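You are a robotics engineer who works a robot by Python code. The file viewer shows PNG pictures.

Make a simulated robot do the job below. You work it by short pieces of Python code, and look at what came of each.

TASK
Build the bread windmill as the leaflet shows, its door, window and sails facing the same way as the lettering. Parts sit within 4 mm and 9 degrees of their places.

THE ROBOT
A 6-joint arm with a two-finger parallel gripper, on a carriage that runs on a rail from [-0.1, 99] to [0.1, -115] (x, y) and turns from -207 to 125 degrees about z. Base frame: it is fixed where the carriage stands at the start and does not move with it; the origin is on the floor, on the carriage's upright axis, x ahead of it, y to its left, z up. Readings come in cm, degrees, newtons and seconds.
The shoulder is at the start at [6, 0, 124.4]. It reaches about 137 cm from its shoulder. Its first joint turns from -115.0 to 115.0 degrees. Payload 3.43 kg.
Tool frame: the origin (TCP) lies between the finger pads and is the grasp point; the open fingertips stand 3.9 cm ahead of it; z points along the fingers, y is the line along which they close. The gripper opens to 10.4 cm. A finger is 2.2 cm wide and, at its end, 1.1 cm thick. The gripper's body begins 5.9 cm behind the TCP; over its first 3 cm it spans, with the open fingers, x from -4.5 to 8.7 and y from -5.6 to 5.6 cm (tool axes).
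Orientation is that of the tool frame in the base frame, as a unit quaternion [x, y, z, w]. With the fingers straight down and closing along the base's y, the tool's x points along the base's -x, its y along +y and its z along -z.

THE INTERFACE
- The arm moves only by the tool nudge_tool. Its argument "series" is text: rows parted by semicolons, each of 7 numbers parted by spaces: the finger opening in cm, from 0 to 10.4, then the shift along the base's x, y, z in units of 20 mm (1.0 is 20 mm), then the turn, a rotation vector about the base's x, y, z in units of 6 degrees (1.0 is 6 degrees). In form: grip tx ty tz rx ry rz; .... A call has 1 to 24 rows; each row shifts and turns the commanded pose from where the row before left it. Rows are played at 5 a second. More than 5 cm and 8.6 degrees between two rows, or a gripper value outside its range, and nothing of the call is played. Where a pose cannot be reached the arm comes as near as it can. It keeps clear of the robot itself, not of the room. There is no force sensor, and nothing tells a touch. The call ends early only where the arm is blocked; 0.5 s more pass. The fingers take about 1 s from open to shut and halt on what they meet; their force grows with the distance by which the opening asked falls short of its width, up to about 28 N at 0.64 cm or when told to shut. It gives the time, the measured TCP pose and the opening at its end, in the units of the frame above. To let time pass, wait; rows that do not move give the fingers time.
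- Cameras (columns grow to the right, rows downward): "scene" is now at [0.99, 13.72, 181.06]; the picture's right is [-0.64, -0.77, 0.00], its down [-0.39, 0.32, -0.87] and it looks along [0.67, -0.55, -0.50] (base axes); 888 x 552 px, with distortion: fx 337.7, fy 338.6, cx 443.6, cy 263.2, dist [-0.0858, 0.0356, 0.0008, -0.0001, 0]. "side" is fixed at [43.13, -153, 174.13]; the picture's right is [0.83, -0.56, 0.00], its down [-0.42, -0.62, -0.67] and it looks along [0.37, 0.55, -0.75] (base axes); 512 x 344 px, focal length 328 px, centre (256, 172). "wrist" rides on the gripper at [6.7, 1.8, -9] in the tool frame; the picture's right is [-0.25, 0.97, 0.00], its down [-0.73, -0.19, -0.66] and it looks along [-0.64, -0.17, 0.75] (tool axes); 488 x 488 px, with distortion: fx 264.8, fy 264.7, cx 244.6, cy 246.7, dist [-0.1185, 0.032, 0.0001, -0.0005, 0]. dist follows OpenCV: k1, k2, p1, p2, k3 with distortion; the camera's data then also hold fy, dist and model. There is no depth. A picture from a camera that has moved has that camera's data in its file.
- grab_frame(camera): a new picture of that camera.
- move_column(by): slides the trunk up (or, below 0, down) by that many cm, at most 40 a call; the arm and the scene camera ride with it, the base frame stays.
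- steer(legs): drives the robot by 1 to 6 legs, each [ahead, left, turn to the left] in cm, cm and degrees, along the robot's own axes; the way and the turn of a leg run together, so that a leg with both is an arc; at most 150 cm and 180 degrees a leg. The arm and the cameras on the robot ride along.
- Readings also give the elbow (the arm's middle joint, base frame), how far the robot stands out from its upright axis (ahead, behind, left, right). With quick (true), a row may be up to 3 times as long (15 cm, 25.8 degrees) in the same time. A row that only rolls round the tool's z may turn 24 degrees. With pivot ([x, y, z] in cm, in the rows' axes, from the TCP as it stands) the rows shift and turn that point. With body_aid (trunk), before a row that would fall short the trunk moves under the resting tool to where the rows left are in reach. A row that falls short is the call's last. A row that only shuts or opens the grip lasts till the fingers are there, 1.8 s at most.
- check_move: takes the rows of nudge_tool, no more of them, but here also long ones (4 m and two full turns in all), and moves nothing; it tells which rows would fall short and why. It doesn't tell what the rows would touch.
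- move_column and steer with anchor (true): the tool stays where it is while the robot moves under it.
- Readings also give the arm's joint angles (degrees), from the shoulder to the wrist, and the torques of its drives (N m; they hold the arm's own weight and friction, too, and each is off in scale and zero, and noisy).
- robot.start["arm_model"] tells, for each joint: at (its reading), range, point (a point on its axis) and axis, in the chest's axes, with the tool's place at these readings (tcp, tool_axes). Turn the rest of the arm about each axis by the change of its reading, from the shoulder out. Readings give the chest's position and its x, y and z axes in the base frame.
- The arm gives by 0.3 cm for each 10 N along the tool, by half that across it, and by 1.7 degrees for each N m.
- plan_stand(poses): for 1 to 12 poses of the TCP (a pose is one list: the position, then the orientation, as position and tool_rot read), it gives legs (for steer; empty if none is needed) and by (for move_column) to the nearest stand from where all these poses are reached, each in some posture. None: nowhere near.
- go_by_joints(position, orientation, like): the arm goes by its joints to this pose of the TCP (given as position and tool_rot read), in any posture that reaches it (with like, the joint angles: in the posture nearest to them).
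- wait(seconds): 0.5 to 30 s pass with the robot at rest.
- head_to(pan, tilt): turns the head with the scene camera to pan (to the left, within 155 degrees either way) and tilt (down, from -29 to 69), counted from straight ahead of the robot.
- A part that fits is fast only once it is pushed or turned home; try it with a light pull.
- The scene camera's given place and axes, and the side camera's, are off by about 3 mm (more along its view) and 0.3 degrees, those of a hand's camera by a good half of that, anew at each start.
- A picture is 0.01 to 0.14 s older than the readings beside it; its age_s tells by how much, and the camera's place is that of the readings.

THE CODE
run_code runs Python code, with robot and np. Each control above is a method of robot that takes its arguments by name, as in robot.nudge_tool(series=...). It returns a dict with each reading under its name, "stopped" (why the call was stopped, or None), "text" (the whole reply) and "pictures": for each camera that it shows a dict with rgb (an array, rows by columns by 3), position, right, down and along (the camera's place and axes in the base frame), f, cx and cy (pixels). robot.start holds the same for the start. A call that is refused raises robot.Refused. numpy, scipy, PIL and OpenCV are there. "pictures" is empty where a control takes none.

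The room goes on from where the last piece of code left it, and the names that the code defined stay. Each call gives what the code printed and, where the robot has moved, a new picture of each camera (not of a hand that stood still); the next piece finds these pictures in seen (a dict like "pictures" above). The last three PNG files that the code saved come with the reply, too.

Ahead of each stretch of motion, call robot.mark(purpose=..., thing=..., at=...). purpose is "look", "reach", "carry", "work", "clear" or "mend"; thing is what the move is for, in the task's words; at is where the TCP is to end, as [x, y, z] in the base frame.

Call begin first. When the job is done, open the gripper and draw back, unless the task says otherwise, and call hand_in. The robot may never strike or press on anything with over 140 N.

Request:
begin()

```text
The code runs in /workdir/runs/start0.
time: 0.0
position: [67.39, 2.16, 120.69]
tool_rot: [0.0, 1.0, 0.001, 0.0]
grip_width: 10.38
joint angles: [-2.0, 29.6, 0.0, 125.9, 0.0, 24.5, 2.0]
joint torques: [1.52, -50.23, -0.01, -6.55, -0.23, 0.17, 0.06]
elbow: [44.09, 1.6, 182.12]
trunk travel left (down, up): [-85.9, 13.1]
robot x, y, heading: [-0.07, 0.06, 0.1]
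stands out: [73.3, 31.0, 122.0, 138.0]
chest position: [-0.03, 0.02, 124.49]
chest axes: [[1.0, 0.0, 0.0], [0.0, 1.0, 0.0], [0.0, 0.0, 1.0]]
head pan, tilt: [-39.4, 29.9]
at 0 s; pictures: scene, wrist, side
```

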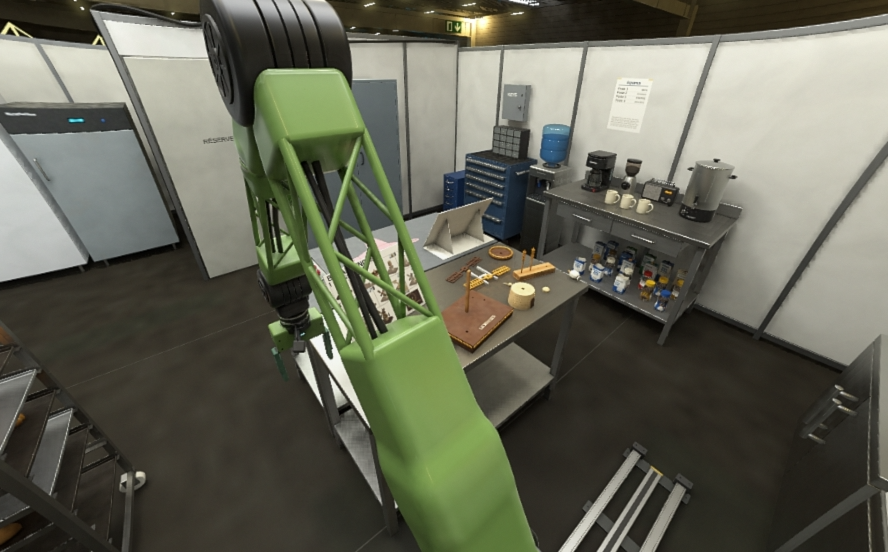

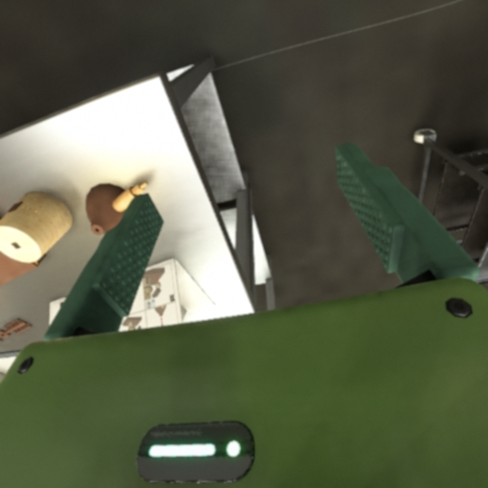

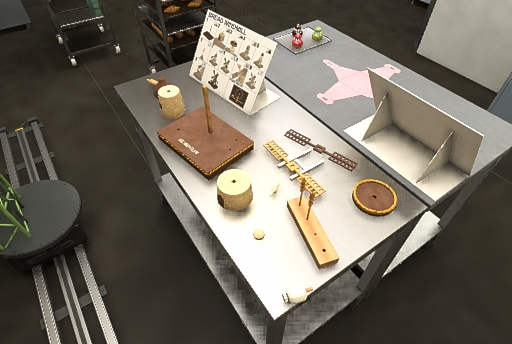

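```python
import cv2, os, json
from PIL import Image
print(robot.start.keys())
for k,v in robot.start.items():
    if k!='pictures': print(k, v)
for k,p in robot.start['pictures'].items():
    print(k, {a:(b if a!='rgb' else b.shape) for a,b in p.items()})
def crop(img,x0,y0,x1,y1,s,name):
    c=img[y0:y1,x0:x1]
    c=cv2.resize(c,None,fx=s,fy=s,interpolation=cv2.INTER_CUBIC)
    Image.fromarray(c).save(name)
P=robot.start['pictures']
crop(P['side']['rgb'],100,0,420,320,4,'a.png')
crop(P['scene']['rgb'],290,190,610,370,4,'b.png')
```

```text
dict_keys(['stopped', 'text', 'time', 'position', 'tool_rot', 'grip_width', 'joint angles', 'joint torques', 'elbow', 'trunk travel left (down, up)', 'robot x, y, heading', 'stands out', 'chest position', 'chest axes', 'head pan, tilt', 'pictures', 'arm_model'])
stopped None
text time: 0.0
position: [67.39, 2.16, 120.69]
tool_rot: [0.0, 1.0, 0.001, 0.0]
grip_width: 10.38
joint angles: [-2.0, 29.6, 0.0, 125.9, 0.0, 24.5, 2.0]
joint torques: [1.52, -50.23, -0.01, -6.55, -0.23, 0.17, 0.06]
elbow: [44.09, 1.6, 182.12]
trunk travel left (down, up): [-85.9, 13.1]
robot x, y, heading: [-0.07, 0.06, 0.1]
stands out: [73.3, 31.0, 122.0, 138.0]
chest position: [-0.03, 0.02, 124.49]
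chest axes: [[1.0, 0.0, 0.0], [0.0, 1.0, 0.0], [0.0, 0.0, 1.0]]
head pan, tilt: [-39.4, 29.9]
time 0.0
position [67.39, 2.16, 120.69]
tool_rot [0.0, 1.0, 0.001, 0.0]
grip_width 10.38
joint angles [-2.0, 29.6, 0.0, 125.9, 0.0, 24.5, 2.0]
joint torques [1.52, -50.23, -0.01, -6.55, -0.23, 0.17, 0.06]
elbow [44.09, 1.6, 182.12]
trunk travel left (down, up) [-85.9, 13.1]
robot x, y, heading [-0.07, 0.06, 0.1]
stands out [73.3, 31.0, 122.0, 138.0]
chest position [-0.03, 0.02, 124.49]
chest axes [[1.0, 0.0, 0.0], [0.0, 1.0, 0.0], [0.0, 0.0, 1.0]]
head pan, tilt [-39.4, 29.9]
arm_model {'at': [-2.04, 29.64, 0.0, 125.86, 0.0, 24.5, 2.04], 'range': [[-112.0, 112.0], [-18.0, 155.0], [0.0, 0.0], [2.0, 147.0], [-164.0, 164.0], [-115.0, 115.0], [-172.0, 172.0]], 'point': [[6.0, 0.0, -10.0], [6.0, 0.0, 0.0], [16.23, 0.36, 17.99], [44.14, 1.36, 57.67], [54.46, 1.73, 46.2], [67.42, 2.19, 17.74], [67.42, 2.19, 10.74]], 'axis': [[0.0, 0.0, -1.0], [-0.0356, 0.9994, 0.0], [0.0, 0.0, 0.0], [-0.0356, 0.9994, 0.0], [0.4144, 0.0148, -0.91], [-0.0356, 0.9994, 0.0], [0.0, 0.0, -1.0]], 'slides': [False, False, False, False, False, False, False], 'tcp': [67.42, 2.19, -3.71], 'tool_axes': [[-1.0, 0.0, 0.0], [0.0, 1.0, 0.0], [0.0, 0.0, -1.0]]}
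scene {'position': array([  0.99,  13.72, 181.06]), 'right': array([-0.635 , -0.7725,  0.    ]), 'down': array([-0.3852,  0.3166, -0.8668]), 'along': array([ 0.6696, -0.5504, -0.4986]), 'f': 337.7, 'cx': 443.6, 'cy': 263.2, 'fy': 338.6, 'dist': array([-0.0858,  0.0356,  0.0008, -0.0001,  0.    ]), 'model': 'radial', 'age_s': 0.048, 'rgb': (552, 888, 3)}
wrist {'position': array([ 60.67,   3.99, 129.69]), 'right': array([ 2.532e-01,  9.674e-01, -6.000e-04]), 'down': array([ 0.7292, -0.1905,  0.6572]), 'along': array([ 0.6357, -0.1668, -0.7537]), 'f': 264.8, 'cx': 244.6, 'cy': 246.7, 'fy': 264.7, 'dist': array([-1.185e-01,  3.200e-02,  1.000e-04, -5.000e-04,  0.000e+00]), 'model': 'radial', 'age_s': 0.016, 'rgb': (488, 488, 3)}
side {'position': array([  43.13, -153.  ,  174.13]), 'right': array([ 0.8274, -0.5617,  0.    ]), 'down': array([-0.4186, -0.6166, -0.6668]), 'along': array([ 0.3745,  0.5517, -0.7452]), 'f': 328.5, 'cx': 256.0, 'cy': 172.0, 'age_s': 0.094, 'rgb': (344, 512, 3)}
at 0 s; pictures: a.png, b.png
```

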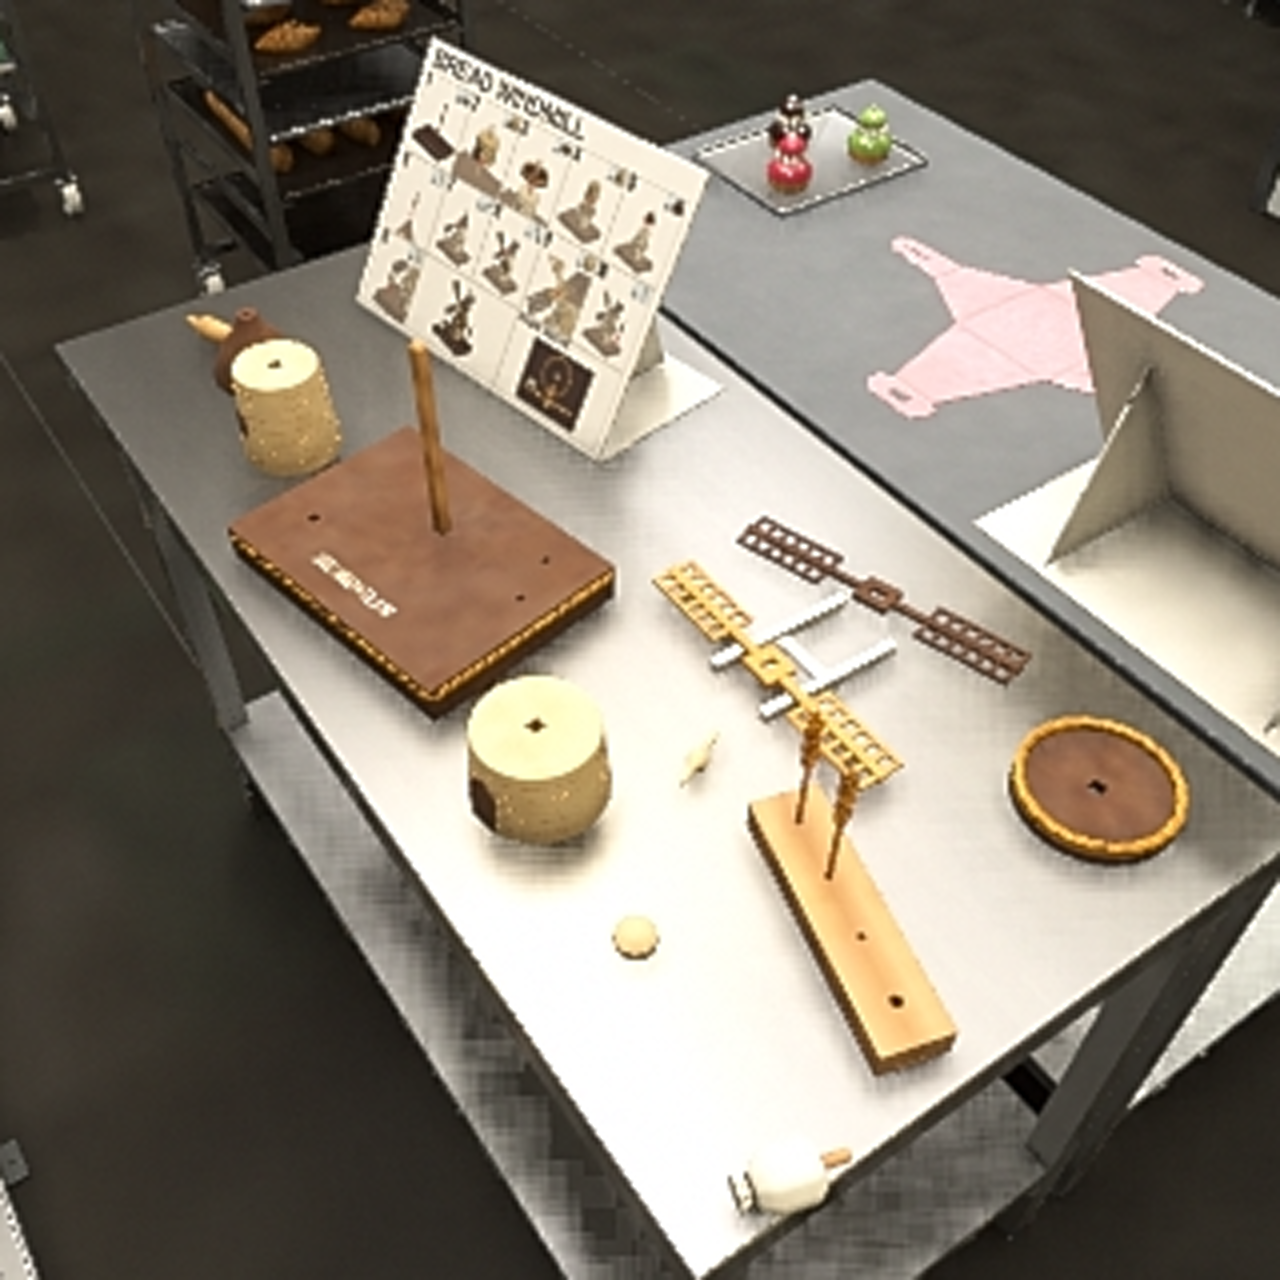

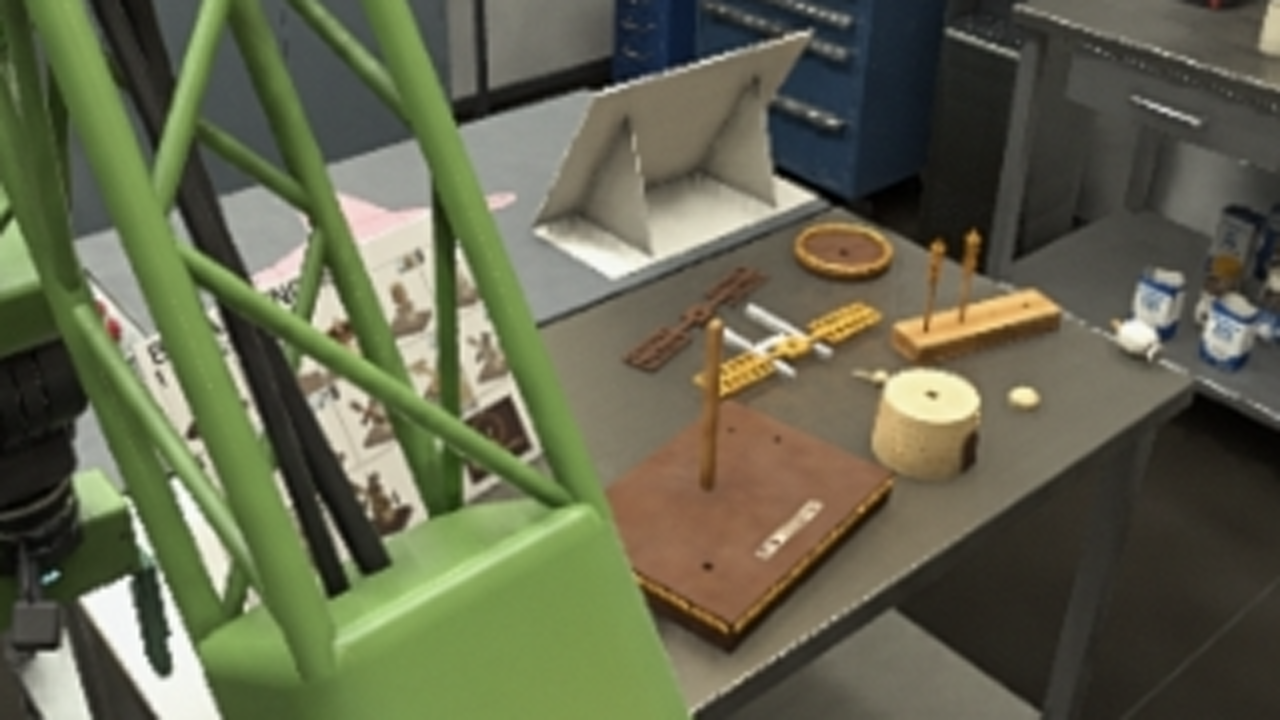

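```python
from scipy.spatial.transform import Rotation as Rot
np.set_printoptions(precision=2,suppress=True,linewidth=160)
def camK(p):
    return np.array([[p['f'],0,p['cx']],[0,p.get('fy',p['f']),p['cy']],[0,0,1.]]), np.array(p.get('dist',np.zeros(5)),float)
def camR(p):
    R=np.array([p['right'],p['down'],p['along']],float)
    U,S,Vt=np.linalg.svd(R); return U@Vt
def ray(p,u,v):
    K,D=camK(p)
    x=cv2.undistortPointsIter(np.array([[[u,v]]],float),K,D,None,None,(3,100,1e-9))[0,0]
    d=camR(p).T@np.array([x[0],x[1],1.]); return np.array(p['position'],float), d/np.linalg.norm(d)
def proj(p,X):
    K,D=camK(p); X=np.atleast_2d(np.array(X,float))
    Xc=(X-np.array(p['position']))@camR(p).T
    return cv2.projectPoints(Xc,np.zeros(3),np.zeros(3),K,D)[0][:,0]
def onz(p,u,v,z):
    o,d=ray(p,u,v); return o+d*(z-o[2])/d[2]
def tri(obs):
    A=np.zeros((3,3));b=np.zeros(3);rs=[]
    for p,u,v in obs:
        o,d=ray(p,u,v);M=np.eye(3)-np.outer(d,d);A+=M;b+=M@o;rs.append((o,M))
    X=np.linalg.solve(A,b); return X,[round(float(np.linalg.norm(M@(X-o))),2) for o,M in rs]
S0=P['side'];C0=P['scene'];W0=P['wrist']
def a2(x,y): return (S0,100+(x+.5)/4-.5,(y+.5)/4-.5)
def b2(x,y): return (C0,290+(x+.5)/4-.5,190+(y+.5)/4-.5)
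for n,a,b in [('post top',(417,345),(715,322)),('post foot',(443,530),(708,487)),('hole L',(314,517),(708,566)),('hole R1',(546,560),(731,429)),('hole R2',(520,597),(777,439)),
 ('tower1 hole',(536,724),(932,395)),('gallery',(1097,787),(843,252)),('button',(635,935),(1023,397)),('table corner',(700,1278),(1192,378)),('dark sail',(878,595),(697,317)),('gold sail',(770,662),(792,346)),('sack',(790,1180),(1137,338)),
 ('ear1 foot',(798,822),(926,331)),('ear2 foot',(829,878),(963,321)),('base c',(433,697),(891,478)),('base c2',(230,530),(733,627)),('base c3',(613,567),(727,400)),('leaflet br',(598,460),(548,463))]:
    print(n,*tri([a2(*a),b2(*b)]))
```

```text
post top [ 81.87 -65.71 112.5 ] [0.53, 0.53]
post foot [ 81.9  -65.78  92.25] [0.48, 0.48]
hole L [ 72.68 -57.31  92.31] [0.52, 0.52]
hole R1 [ 87.77 -74.76  92.33] [0.56, 0.56]
hole R2 [ 83.29 -77.54  92.22] [0.52, 0.52]
tower1 hole [ 75.15 -93.68  95.54] [0.35, 0.35]
gallery [ 112.1 -120.3   89.3] [0.48, 0.48]
button [  73.35 -110.35   88.82] [0.56, 0.56]
table corner [  63.09 -132.61   87.48] [0.55, 0.55]
dark sail [113.01 -92.71  88.46] [0.5, 0.5]
gold sail [ 97.99 -95.11  90.32] [0.43, 0.43]
sack [  70.97 -131.56   90.02] [0.6, 0.6]
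ear1 foot [  88.79 -110.22   90.98] [0.48, 0.48]
ear2 foot [  87.24 -115.7    91.16] [0.4, 0.4]
base c [ 71.35 -83.    91.29] [0.46, 0.46]
base c2 [ 65.5  -53.88  91.68] [0.5, 0.5]
base c3 [ 92.55 -78.7   91.99] [0.57, 0.57]
leaflet br [102.83 -59.76  86.68] [0.12, 0.12]
at 0 s; pictures: none, as the robot has not moved
```

```python
def grab(cam,n=1):
    fr=[]
    for i in range(n):
        r=robot.grab_frame(camera=cam); p=r['pictures'][cam]; fr.append(p['rgb'].astype(float))
    p=dict(p); p['rgb']=np.clip(np.mean(fr,0)+.5,0,255).astype(np.uint8); return p
S0=grab('side',6)
def plane_view(p,O,U,V,w,h,s):
    # O: top-left, U,V unit axes, size w,h in cm, s px/cm
    O,U,V=[np.array(a,float) for a in (O,U,V)]
    gu,gv=np.meshgrid((np.arange(int(w*s))+.5)/s,(np.arange(int(h*s))+.5)/s)
    X=O+gu[...,None]*U+gv[...,None]*V
    Xc=(X-np.array(p['position']))@camR(p).T
    K,D=camK(p)
    x=Xc[...,0]/Xc[...,2];y=Xc[...,1]/Xc[...,2];r2=x*x+y*y
    k=1+D[0]*r2+D[1]*r2*r2+D[4]*r2**3
    xd=x*k+2*D[2]*x*y+D[3]*(r2+2*x*x); yd=y*k+D[2]*(r2+2*y*y)+2*D[3]*x*y
    mx=(K[0,0]*xd+K[0,2]).astype(np.float32);my=(K[1,1]*yd+K[1,2]).astype(np.float32)
    mx[Xc[...,2]<=0]=-10
    return cv2.remap(p['rgb'],mx,my,cv2.INTER_CUBIC)
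def top(p,z,x0,x1,y0,y1,s,name=None,grid=5):
    # up = +x, left = +y
    im=plane_view(p,[x1,y1,z],[0,-1,0],[-1,0,0],y1-y0,x1-x0,s).copy()
    if grid:
        ov=im.copy()
        for x in np.arange(np.ceil(x0/grid)*grid,x1,grid):
            r=int((x1-x)*s); cv2.line(ov,(0,r),(im.shape[1],r),(0,160,255),1)
        for y in np.arange(np.ceil(y0/grid)*grid,y1,grid):
            c=int((y1-y)*s); cv2.line(ov,(c,0),(c,im.shape[0]),(0,160,255),1)
        im=cv2.addWeighted(im,.7,ov,.3,0)
        for x in np.arange(np.ceil(x0/grid)*grid,x1,grid):
            cv2.putText(im,'%g'%x,(2,int((x1-x)*s)-2),0,.4,(255,0,0),1)
        for y in np.arange(np.ceil(y0/grid)*grid,y1,grid):
            cv2.putText(im,'%g'%y,(int((y1-y)*s)+2,12),0,.4,(255,0,0),1)
    if name: Image.fromarray(im).save(name)
    return im
top(S0,87.5,55,135,-140,-5,10,'a.png',10)
crop(S0['rgb'],180,0,290,120,10,'b.png')
for n,a in [('bl',(357,303)),('br',(598,460)),('tl corner',(56,347)),('stand',(723,385))]:
    print(n,onz(*a2(*a),87.5))
```

```text
bl [ 94.97 -19.24  87.5 ]
br [102.42 -60.53  87.5 ]
tl corner [62.09 -8.09 87.5 ]
stand [121.28 -57.25  87.5 ]
at 0 s; pictures: a.png, b.png
```

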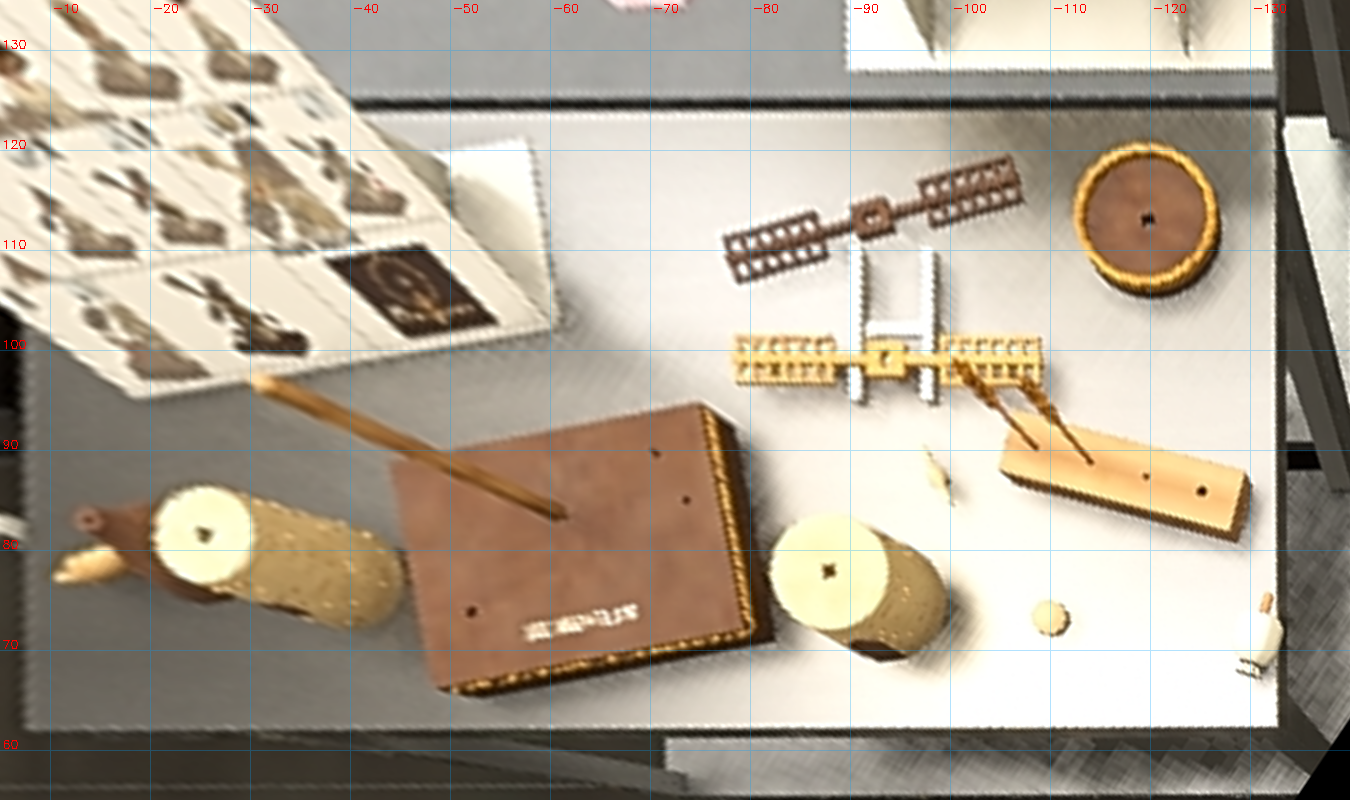

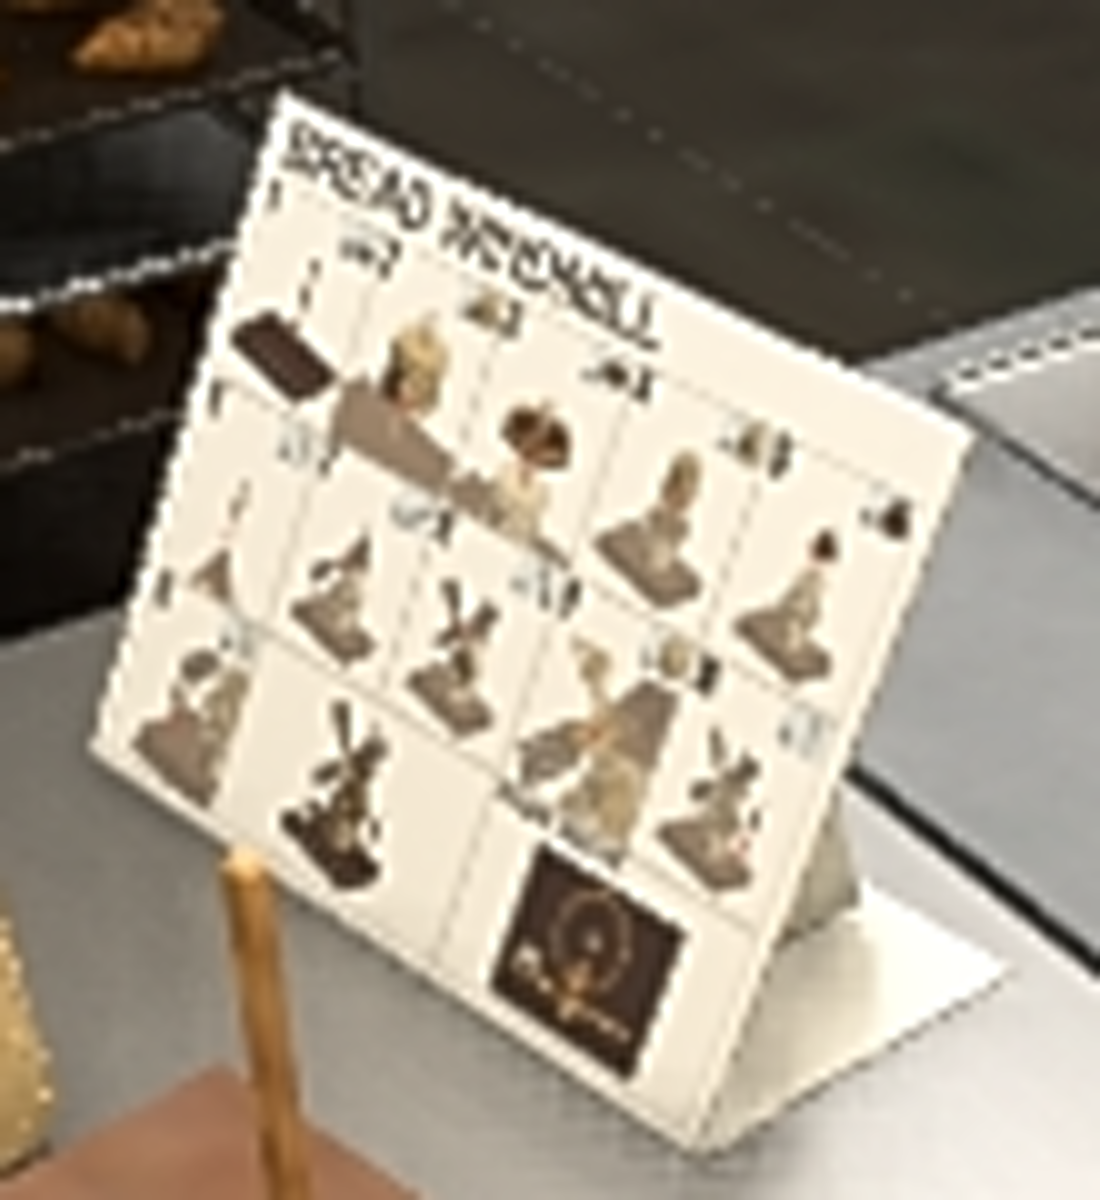

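```python
from scipy.optimize import least_squares
from scipy.spatial.transform import Slerp
BL=np.array([94.97,-19.24,87.5]);BR=np.array([102.42,-60.53,87.5])
LU=(BR-BL)/np.linalg.norm(BR-BL);LB=np.array([-LU[1],LU[0],0])
def f(x):
    v=x[0]*LB+np.array([0,0,x[1]])
    return np.r_[proj(S0,BR+v)[0]-[180+97.2-.5,43.7-.5],proj(S0,BL+v)[0]-[180+28.3-.5,9.2-.5]]
r=least_squares(f,[10,25]);print(r.x,r.fun,np.hypot(*r.x),np.degrees(np.arctan2(*r.x)))
LV=r.x[0]*LB+np.array([0,0,r.x[1]]);LH=np.linalg.norm(LV);LV/=LH
RD=np.diag([-1.,1,-1])
st0=robot.start
Rt=Rot.from_quat(st0['tool_rot']).as_matrix()
CAMP=Rt.T@(W0['position']-np.array(st0['position'])); CAMR=camR(W0)@Rt
print(CAMP,CAMR)
def wcam(pos,R):
    p={k:W0[k] for k in ('f','fy','cx','cy','dist')}
    p['position']=np.array(pos)+R@CAMP
    M=CAMR@R.T; p['right'],p['down'],p['along']=M
    return p
def rz(a): return Rot.from_euler('z',a,degrees=True).as_matrix()
def ry(a): return Rot.from_euler('y',a,degrees=True).as_matrix()
def rx(a): return Rot.from_euler('x',a,degrees=True).as_matrix()
corn=[BL,BR,BR+LV*LH,BL+LV*LH]
for pos,yaw,pit in [((86,-42,116),15,45),((88,-42,116),15,50),((88,-42,114),10,50),((90,-41,114),10,50),((90,-41,114),10,60)]:
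    R=rz(yaw)@ry(-pit)@RD
    p=wcam(pos,R); print(pos,yaw,pit,p['position'],proj(p,corn).round().tolist())
```

```text
[15.15 26.23] [ 0.13 -0.87 -0.21  0.96] 30.293520882564057 30.01606494894565
[ 6.72  1.85 -9.  ] [[-0.25  0.97  0.  ]
 [-0.73 -0.19 -0.66]
 [-0.64 -0.17  0.75]]
(86, -42, 116) 15 45 [ 74.79 -43.09 117.61] [[402.0, -55.0], [39.0, 47.0], [129.0, 265.0], [398.0, 214.0]]
(88, -42, 116) 15 50 [ 76.69 -43.12 116.63] [[443.0, -161.0], [-3.0, 1.0], [121.0, 251.0], [404.0, 194.0]]
(88, -42, 114) 10 50 [ 76.64 -42.13 114.63] [[491.0, -201.0], [28.0, 33.0], [143.0, 260.0], [429.0, 203.0]]
(90, -41, 114) 10 50 [ 78.64 -41.13 114.63] [[536.0, -311.0], [0.0, 17.0], [132.0, 262.0], [433.0, 202.0]]
(90, -41, 114) 10 60 [ 78.7  -41.12 112.68] [[1117.0, -1583.0], [-99.0, -76.0], [125.0, 234.0], [428.0, 169.0]]
at 0 s; pictures: none, as the robot has not moved
```

```python
class G: pass
g=G(); g.pos=np.array(st0['position'],float); g.R=Rt.copy(); g.grip=10.4; g.last=st0
def upd(r):
    g.last=r; g.mpos=np.array(r['position'],float); g.mR=Rot.from_quat(r['tool_rot']).as_matrix()
def rdiff(A,B): return Rot.from_matrix(B@A.T).as_rotvec()*180/np.pi
def plan(wps,v=4.0,w=7.5,blend=3.0,ease=True,start=None):
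    """wps: list of (pos,R,grip[,vmax]); rounded corners, eased ends. returns list of (pos,R,grip)"""
    p0,R0,g0=start if start else (g.pos,g.R,g.grip)
    Ps=[np.array(p0,float)];Rs=[R0];Gs=[g0];T=[0.]
    for wp in wps:
        p=np.array(wp[0],float) if wp[0] is not None else Ps[-1]
        R=wp[1] if wp[1] is not None else Rs[-1]
        gr=wp[2] if len(wp)>2 and wp[2] is not None else Gs[-1]
        vv=wp[3] if len(wp)>3 else v
        dt=max(np.linalg.norm(p-Ps[-1])/vv,np.linalg.norm(rdiff(Rs[-1],R))/w,abs(gr-Gs[-1])/2.5,1e-3)
        Ps.append(p);Rs.append(R);Gs.append(gr);T.append(T[-1]+dt)
    T=np.array(T);Ps=np.array(Ps);sl=Slerp(T,Rot.from_matrix(np.array(Rs)))
    n=max(1,int(np.ceil(T[-1]-1e-6))); ts=np.linspace(0,T[-1],n+1)
    if ease and n>=2:
        ts=np.r_[0,np.convolve(np.r_[0,ts,T[-1]],[.5,.5],'valid')[1:-1],T[-1]]
    out=[]
    for t in ts[1:]:
        t=min(t,T[-1])
        out.append((np.array([np.interp(t,T,Ps[:,i]) for i in range(3)]),sl(t).as_matrix(),float(np.interp(t,T,Gs))))
    return out
def rows_of(poses,p,R):
    rows=[]
    for q,Q,gr in poses:
        d=(q-p)/2; a=rdiff(R,Q)/6
        rows.append('%.2f %.4f %.4f %.4f %.4f %.4f %.4f'%(min(max(gr,0),10.4),*d,*a)); p,R=q,Q
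    return rows
def show(r):
    print('t',r['time'],'pos',r['position'],'err',g.mpos-g.pos,'rot err',rdiff(g.R,g.mR),'grip',r['grip_width'],'J',r['joint angles'],'stopped',r['stopped'])
def play(poses,quiet=False,**kw):
    for i in range(0,len(poses),24):
        ch=poses[i:i+24]
        r=robot.nudge_tool(series='; '.join(rows_of(ch,g.pos,g.R)),**kw)
        g.pos,g.R,g.grip=ch[-1]; upd(r)
        if r['stopped']:
            print('STOPPED',r['text']); g.pos,g.R=g.mpos.copy(),g.mR.copy(); return r
    if not quiet: show(r)
    return r
def go(wps,**kw):
    pk={k:kw.pop(k) for k in ('v','w','ease') if k in kw}
    return play(plan(wps,**pk),**kw)
def chk(wps):
    poses=[];p,R,gr=g.pos,g.R,g.grip
    for wp in wps:
        p=np.array(wp[0],float) if wp[0] is not None else p; R=wp[1] if wp[1] is not None else R
        poses.append((p,R,gr))
    print(robot.check_move(series='; '.join(rows_of(poses,g.pos,g.R)))['text'])
for pos,yaw,pit in [((87,-42,116),20,35),((87,-42,117),20,35),((88,-41,116),22,38)]:
    R=rz(yaw)@ry(-pit)@RD
    p=wcam(pos,R); print(pos,yaw,pit,p['position'],proj(p,corn).round().tolist())
Rl=rz(15)@ry(-38)@RD
chk([((87,-41,116),Rl)])
```

```text
(87, -42, 116) 20 35 [ 76.35 -43.91 119.51] [[381.0, 23.0], [50.0, 73.0], [110.0, 294.0], [389.0, 252.0]]
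(87, -42, 117) 20 35 [ 76.35 -43.91 120.51] [[378.0, 17.0], [51.0, 67.0], [110.0, 287.0], [387.0, 245.0]]
(88, -41, 116) 22 38 [ 77.26 -43.35 118.95] [[375.0, 2.0], [16.0, 47.0], [92.0, 287.0], [377.0, 243.0]]
would fall short: row 1 (row 1: the arm would meet the robot's body; short by 19.2 cm and 16.0 degrees; no clear posture reaches the last pose from here; with body_aid the robot looks for a place from which the rows are in reach)
at 0 s; pictures: scene, wrist, side
```

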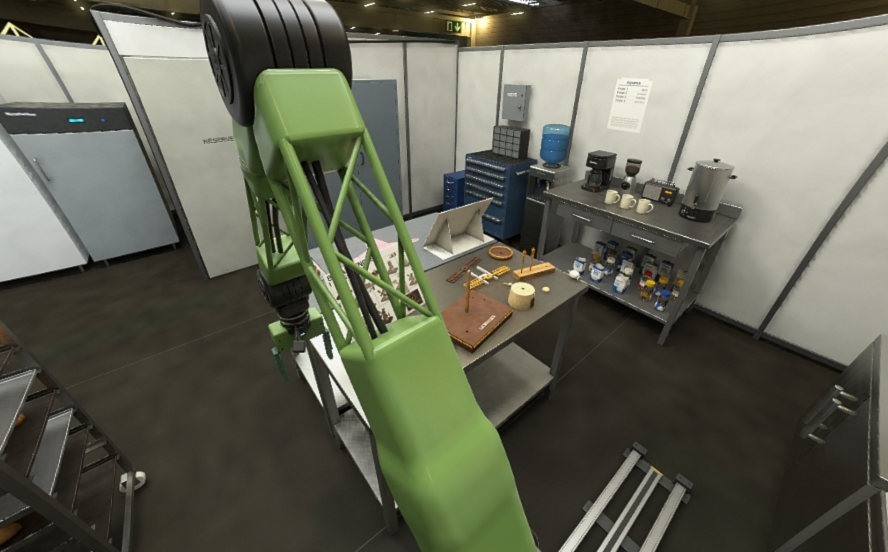

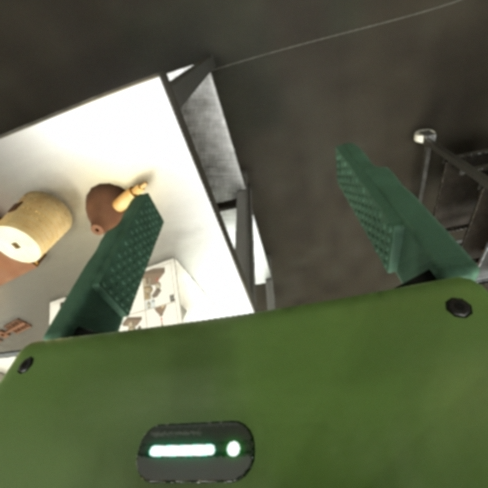

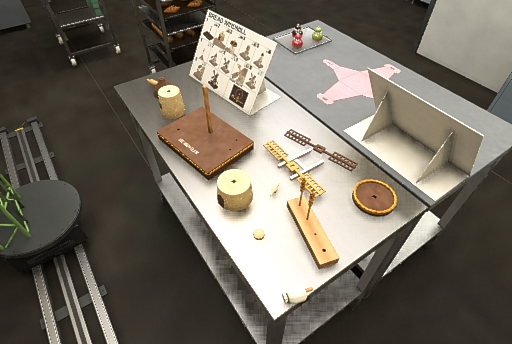

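```python
AM=st0['arm_model']
JP=np.array(AM['point'],float);JA=np.array(AM['axis'],float);J0=np.array(AM['at']);JR=np.array(AM['range'],float)
IDX=[0,1,3,4,5,6]
def fk(q,full=False):
    R=np.eye(3);t=np.zeros(3);pts=[]
    for i in range(7):
        pts.append(R@JP[i]+t)
        if i==2: continue
        Ri=Rot.from_rotvec(JA[i]/np.linalg.norm(JA[i])*np.radians(q[i]-J0[i])).as_matrix()
        t=t+R@(JP[i]-Ri@JP[i]);R=R@Ri
    p=R@np.array(AM['tcp'])+t;Q=R@np.array(AM['tool_axes']).T
    return (p,Q,np.array(pts)) if full else (p,Q)
def chest():
    return np.array(g.last['chest position'],float),np.array(rz(g.last['robot x, y, heading'][2]))
def ik(pos,R,q0=None,ch=None,lim=True):
    c,C=ch if ch else chest()
    q0=np.array(q0 if q0 is not None else g.last['joint angles'],float)
    pl=C.T@(np.array(pos)-c);Rl_=C.T@R
    def f(x):
        q=np.zeros(7);q[IDX]=x;p,Q=fk(q);return np.r_[p-pl,rdiff(Q,Rl_)*.5,(x-q0[IDX])*1e-4]
    lo,hi=JR[IDX,0],JR[IDX,1]
    r=least_squares(f,np.clip(q0[IDX],lo+.1,hi-.1),bounds=(lo,hi) if lim else (-np.inf,np.inf))
    q=np.zeros(7);q[IDX]=r.x;return q,float(np.linalg.norm(r.fun[:6]))
upd(st0)
print(ik((87,-41,116),Rl))
print(ik((87,-41,116),Rl,ch=(np.array([0,-45,124.49]),np.eye(3))))
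chk([((87,4,116),Rl)])
chk([((87,-41,116),RD)])
chk([((87,-20,116),RD)])
chk([((87,-30,116),RD)])
chk([((87,41,116),RD)])
```

```text
(array([ 33.17,  45.91,   0.  , 101.52, -99.62, -27.68,  59.58]), 1.0700637731854474e-05)
(array([ -0.49,  39.95,   0.  , 119.66, -28.51, -18.86,  15.67]), 3.3021795988135267e-06)
every row is in reach
would fall short: row 1 (row 1: the arm would meet the robot's body; short by 12.7 cm and 0.0 degrees; no clear posture reaches the last pose from here; it does with the tool turned by [-30.0, 0.0, 0.0] degrees about the base axes; with body_aid the robot looks for a place from which the rows are in reach)
every row is in reach
every row is in reach
would fall short: row 1 (row 1: the arm would meet the robot's body; short by 13.8 cm and 0.0 degrees; no clear posture reaches the last pose from here; it does with the tool turned by [21.0, 21.0, 0.0] degrees about the base axes; with body_aid the robot looks for a place from which the rows are in reach)
at 0 s; pictures: scene, wrist, side
```

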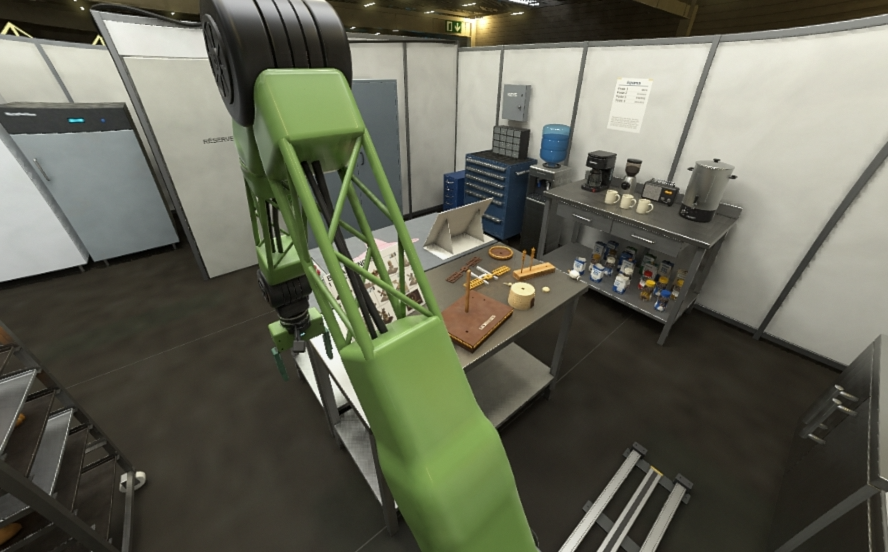

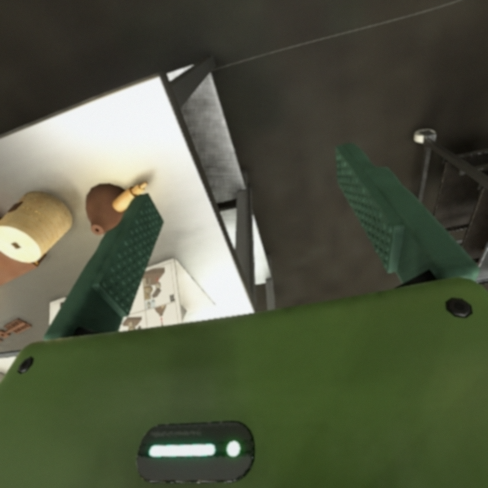

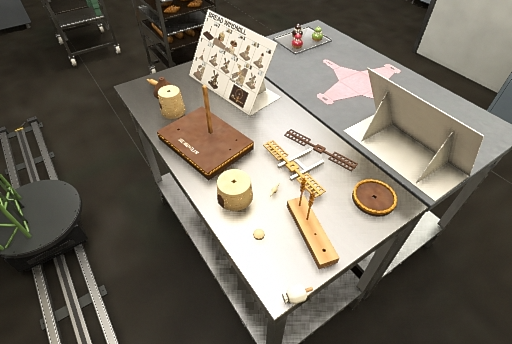

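```python
def chks(wps):
    poses=[];p,R,gr=g.pos,g.R,g.grip
    for wp in wps:
        p=np.array(wp[0],float) if wp[0] is not None else p; R=wp[1] if wp[1] is not None else R
        poses.append((p,R,gr))
    return robot.check_move(series='; '.join(rows_of(poses,g.pos,g.R)))['text']
for r_,z in [(70,116),(70,95),(90,95),(110,95),(90,130)]:
    for a in (-15,-20,-25,-35,-50,20,35):
        p=(6+(r_-6)*np.cos(np.radians(a)),(r_-6)*np.sin(np.radians(a)),z)
        t=chks([((r_,0,z),RD),(p,rz(a)@RD)])
        print(r_,z,a,t[:110])
```

```text
70 116 -15 every row is in reach
70 116 -20 every row is in reach
70 116 -25 would fall short: row 2 (row 2: the arm would meet the robot's body; short by 4.2 cm and 4.0 degrees; no clear
70 116 -35 would fall short: row 2 (row 2: the arm would meet the robot's body; short by 15.0 cm and 14.0 degrees; no cle
70 116 -50 would fall short: row 2 (row 2: the arm would meet the robot's body; short by 30.7 cm and 28.0 degrees; no cle
70 116 20 every row is in reach
70 116 35 would fall short: row 2 (row 2: the arm would meet the robot's body; short by 15.5 cm and 14.0 degrees; no cle
70 95 -15 every row is in reach
70 95 -20 every row is in reach
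70 95 -25 would fall short: row 2 (row 2: the arm would meet the robot's body; short by 4.2 cm and 4.0 degrees; no clear
70 95 -35 would fall short: row 2 (row 2: the arm would meet the robot's body; short by 15.2 cm and 14.0 degrees; no cle
70 95 -50 would fall short: row 2 (row 2: the arm would meet the robot's body; short by 30.7 cm and 28.0 degrees; no cle
70 95 20 every row is in reach
70 95 35 would fall short: row 2 (row 2: the arm would meet the robot's body; short by 15.5 cm and 14.0 degrees; no cle
90 95 -15 every row is in reach
90 95 -20 every row is in reach
90 95 -25 would fall short: row 2 (row 2: the arm would meet the robot's body; short by 5.6 cm and 4.0 degrees; no clear
90 95 -35 would fall short: row 2 (row 2: the arm would meet the robot's body; short by 20.2 cm and 14.0 degrees; no cle
90 95 -50 would fall short: row 2 (row 2: the arm would meet the robot's body; short by 40.6 cm and 29.0 degrees; no cle
90 95 20 every row is in reach
90 95 35 would fall short: row 2 (row 2: the arm would meet the robot's body; short by 20.0 cm and 14.0 degrees; no cle
110 95 -15 every row is in reach
110 95 -20 every row is in reach
110 95 -25 would fall short: row 2 (row 2: the arm would meet the robot's body; short by 6.7 cm and 3.0 degrees; no clear
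110 95 -35 would fall short: row 2 (row 2: the arm would meet the robot's body; short by 24.8 cm and 13.0 degrees; no cle
110 95 -50 would fall short: row 2 (row 2: the arm would meet the robot's body; short by 50.0 cm and 29.0 degrees; no cle
110 95 20 every row is in reach
110 95 35 would fall short: row 2 (row 2: the arm would meet the robot's body; short by 24.8 cm and 13.0 degrees; no cle
90 130 -15 every row is in reach
90 130 -20 every row is in reach
90 130 -25 would fall short: row 2 (row 2: the arm would meet the robot's body; short by 5.6 cm and 4.0 degrees; no clear
90 130 -35 would fall short: row 2 (row 2: the arm would meet the robot's body; short by 20.0 cm and 14.0 degrees; no cle
90 130 -50 would fall short: row 2 (row 2: the arm would meet the robot's body; short by 40.4 cm and 29.0 degrees; no cle
90 130 20 every row is in reach
90 130 35 would fall short: row 2 (row 2: the arm would meet the robot's body; short by 20.2 cm and 14.0 degrees; no cle
at 0 s; pictures: scene, wrist, side
```

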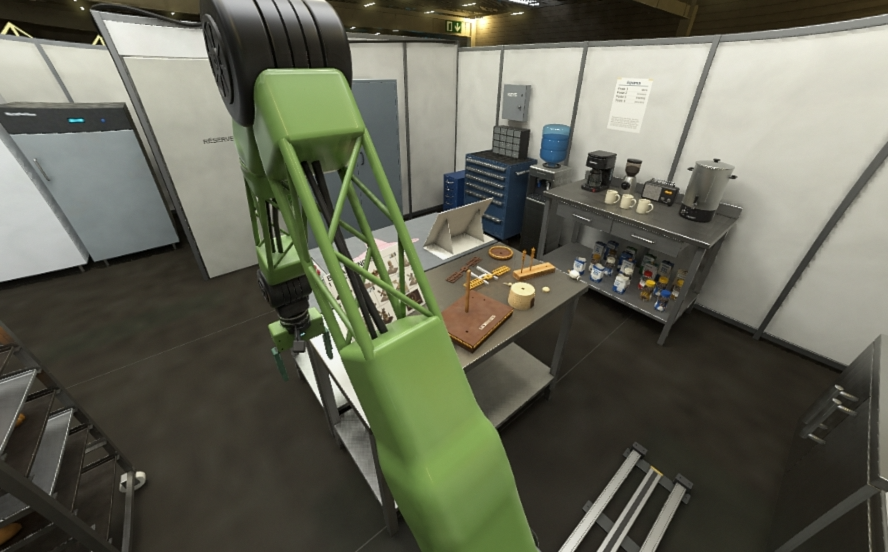

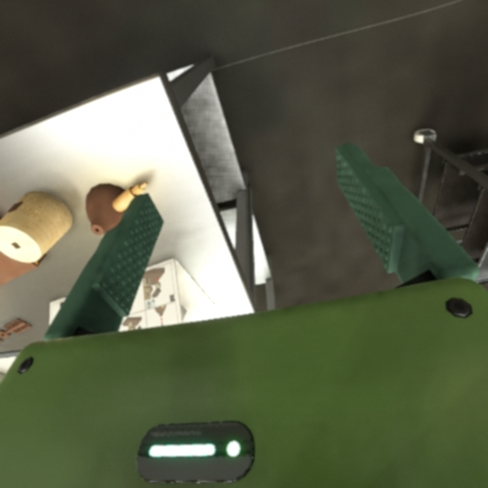

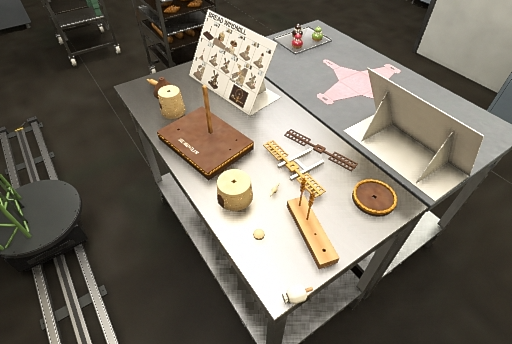

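```python
def sync(r):
    upd(r); g.pos=g.mpos.copy(); g.R=g.mR.copy()
def drive(dy,turn=0,**kw):
    h=np.radians(g.last['robot x, y, heading'][2])
    r=robot.steer(legs=[[float(dy*np.sin(h)),float(dy*np.cos(h)),float(turn)]],**kw); sync(r)
    print('drive',r['robot x, y, heading'],r['position'],r['stopped'],r['grip_width']); return r
robot.mark(purpose='look',thing='leaflet',at=[87,-42,117])
drive(-45)
Rl=rz(18)@ry(-35)@RD
chk([((87,-42,117),Rl)])
```

```text
drive [0.0, -45.7, -0.5] [67.42, -43.83, 120.57] None 10.38
every row is in reach
at 3 s; pictures: scene, wrist, side
```

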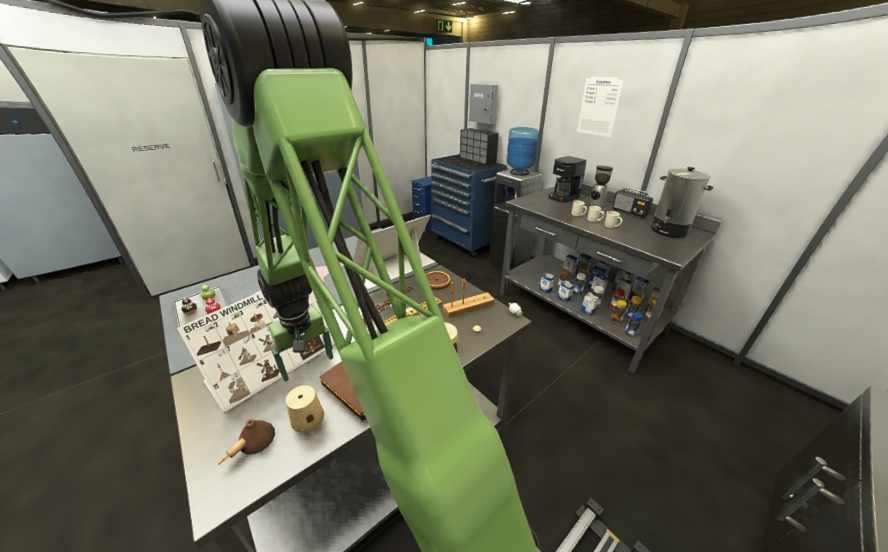

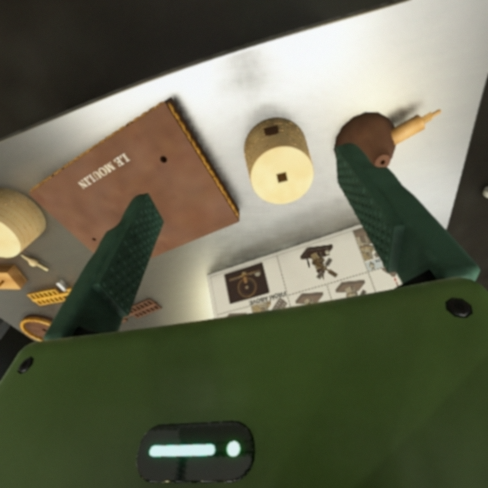

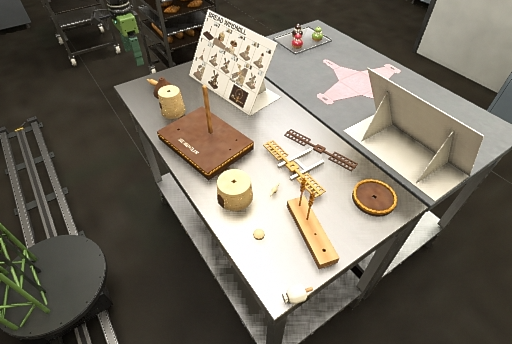

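```python
V={}
def keep(name,n=3,cams=('wrist',)):
    for c in cams:
        p=grab(c,n); p['tcp']=g.mpos.copy(); p['tR']=g.mR.copy(); V[name+('' if c=='wrist' else '_'+c)]=p
    return V.get(name)
V['w0']=W0;V['c0']=C0
keep('w1',4,('wrist','scene'))
def jpath(poses,ch=None,q0=None):
    q=np.array(g.last['joint angles']) if q0 is None else q0;out=[]
    for p,R,_ in poses:
        q,e=ik(p,R,q,ch);out.append(np.r_[q[IDX],e])
    return np.array(out)
for pos,roll,pit in [((87,-41,117),20,35),((88,-41,117),25,36),((88,-40,117),22,36),((88,-39,117),22,38)]:
    R=ry(-pit)@rz(roll)@RD
    p=wcam(pos,R); print(pos,roll,pit,p['position'],proj(p,corn).round().tolist())
Rl=ry(-37)@rz(22)@RD
ps=plan([((88,-41,117),Rl)]);print(jpath(ps))
```

```text
(87, -41, 117) 20 35 [ 76.15 -41.56 120.38] [[439.0, 25.0], [102.0, 45.0], [124.0, 260.0], [406.0, 270.0]]
(88, -41, 117) 25 36 [ 77.15 -42.17 120.24] [[447.0, 33.0], [99.0, 16.0], [108.0, 247.0], [394.0, 276.0]]
(88, -40, 117) 22 36 [ 77.11 -40.8  120.21] [[441.0, 17.0], [90.0, 25.0], [110.0, 252.0], [397.0, 270.0]]
(88, -39, 117) 22 38 [ 77.01 -39.8  119.83] [[441.0, 3.0], [79.0, 13.0], [104.0, 245.0], [392.0, 264.0]]
[[  -2.39   30.39  125.3    -1.83   21.18    2.33    0.  ]
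 [  -3.06   31.6   124.12   -6.85   15.16    4.14    0.  ]
 [  -3.57   33.01  122.95  -16.73    9.07   10.69    0.  ]
 [  -3.92   34.61  121.73  -54.9     3.73   45.4     0.  ]
 [  -4.12   36.4   120.4  -145.74    5.45  132.63    0.  ]
 [  -4.34   38.38  118.79 -164.     11.33  147.32    0.22]
 [  -4.69   39.43  117.73 -164.     14.15  145.83    0.73]]
at 3 s; pictures: none, as the robot has not moved
```

```python
def gj(pos,R,like):
    r=robot.go_by_joints(position=[float(a) for a in pos],orientation=[float(a) for a in Rot.from_matrix(R).as_quat()],like=[float(a) for a in like])
    upd(r); g.pos=np.array(pos,float); g.R=R.copy(); show(r)
    if r['stopped']: sync(r)
    return r
Rl=rz(3.5)@ry(-36)@rz(19)@RD
q,e=ik((88,-40.5,117),Rl,[-3,38,0,118,0,-12,-15]);print(q,e)
gj((88,-40.5,117),Rl,q)
p=keep('leaf1',8)
im=plane_view(p,BL+LV*(LH+1)-LU,LU,-LV,44,32.3,32);Image.fromarray(im).save('a.png')
```

```text
[ -3.93  39.41   0.   117.6   -0.19 -13.01 -18.87] 3.75982370759508e-07
t 5.1 pos [88.2, -40.45, 117.0] err [0.2  0.05 0.  ] rot err [-0.32  0.09  0.06] grip 10.38 J [-4.1, 39.3, 0.0, 117.6, 0.4, -12.8, -19.6] stopped None
at 5 s; pictures: scene, wrist, side, a.png
```

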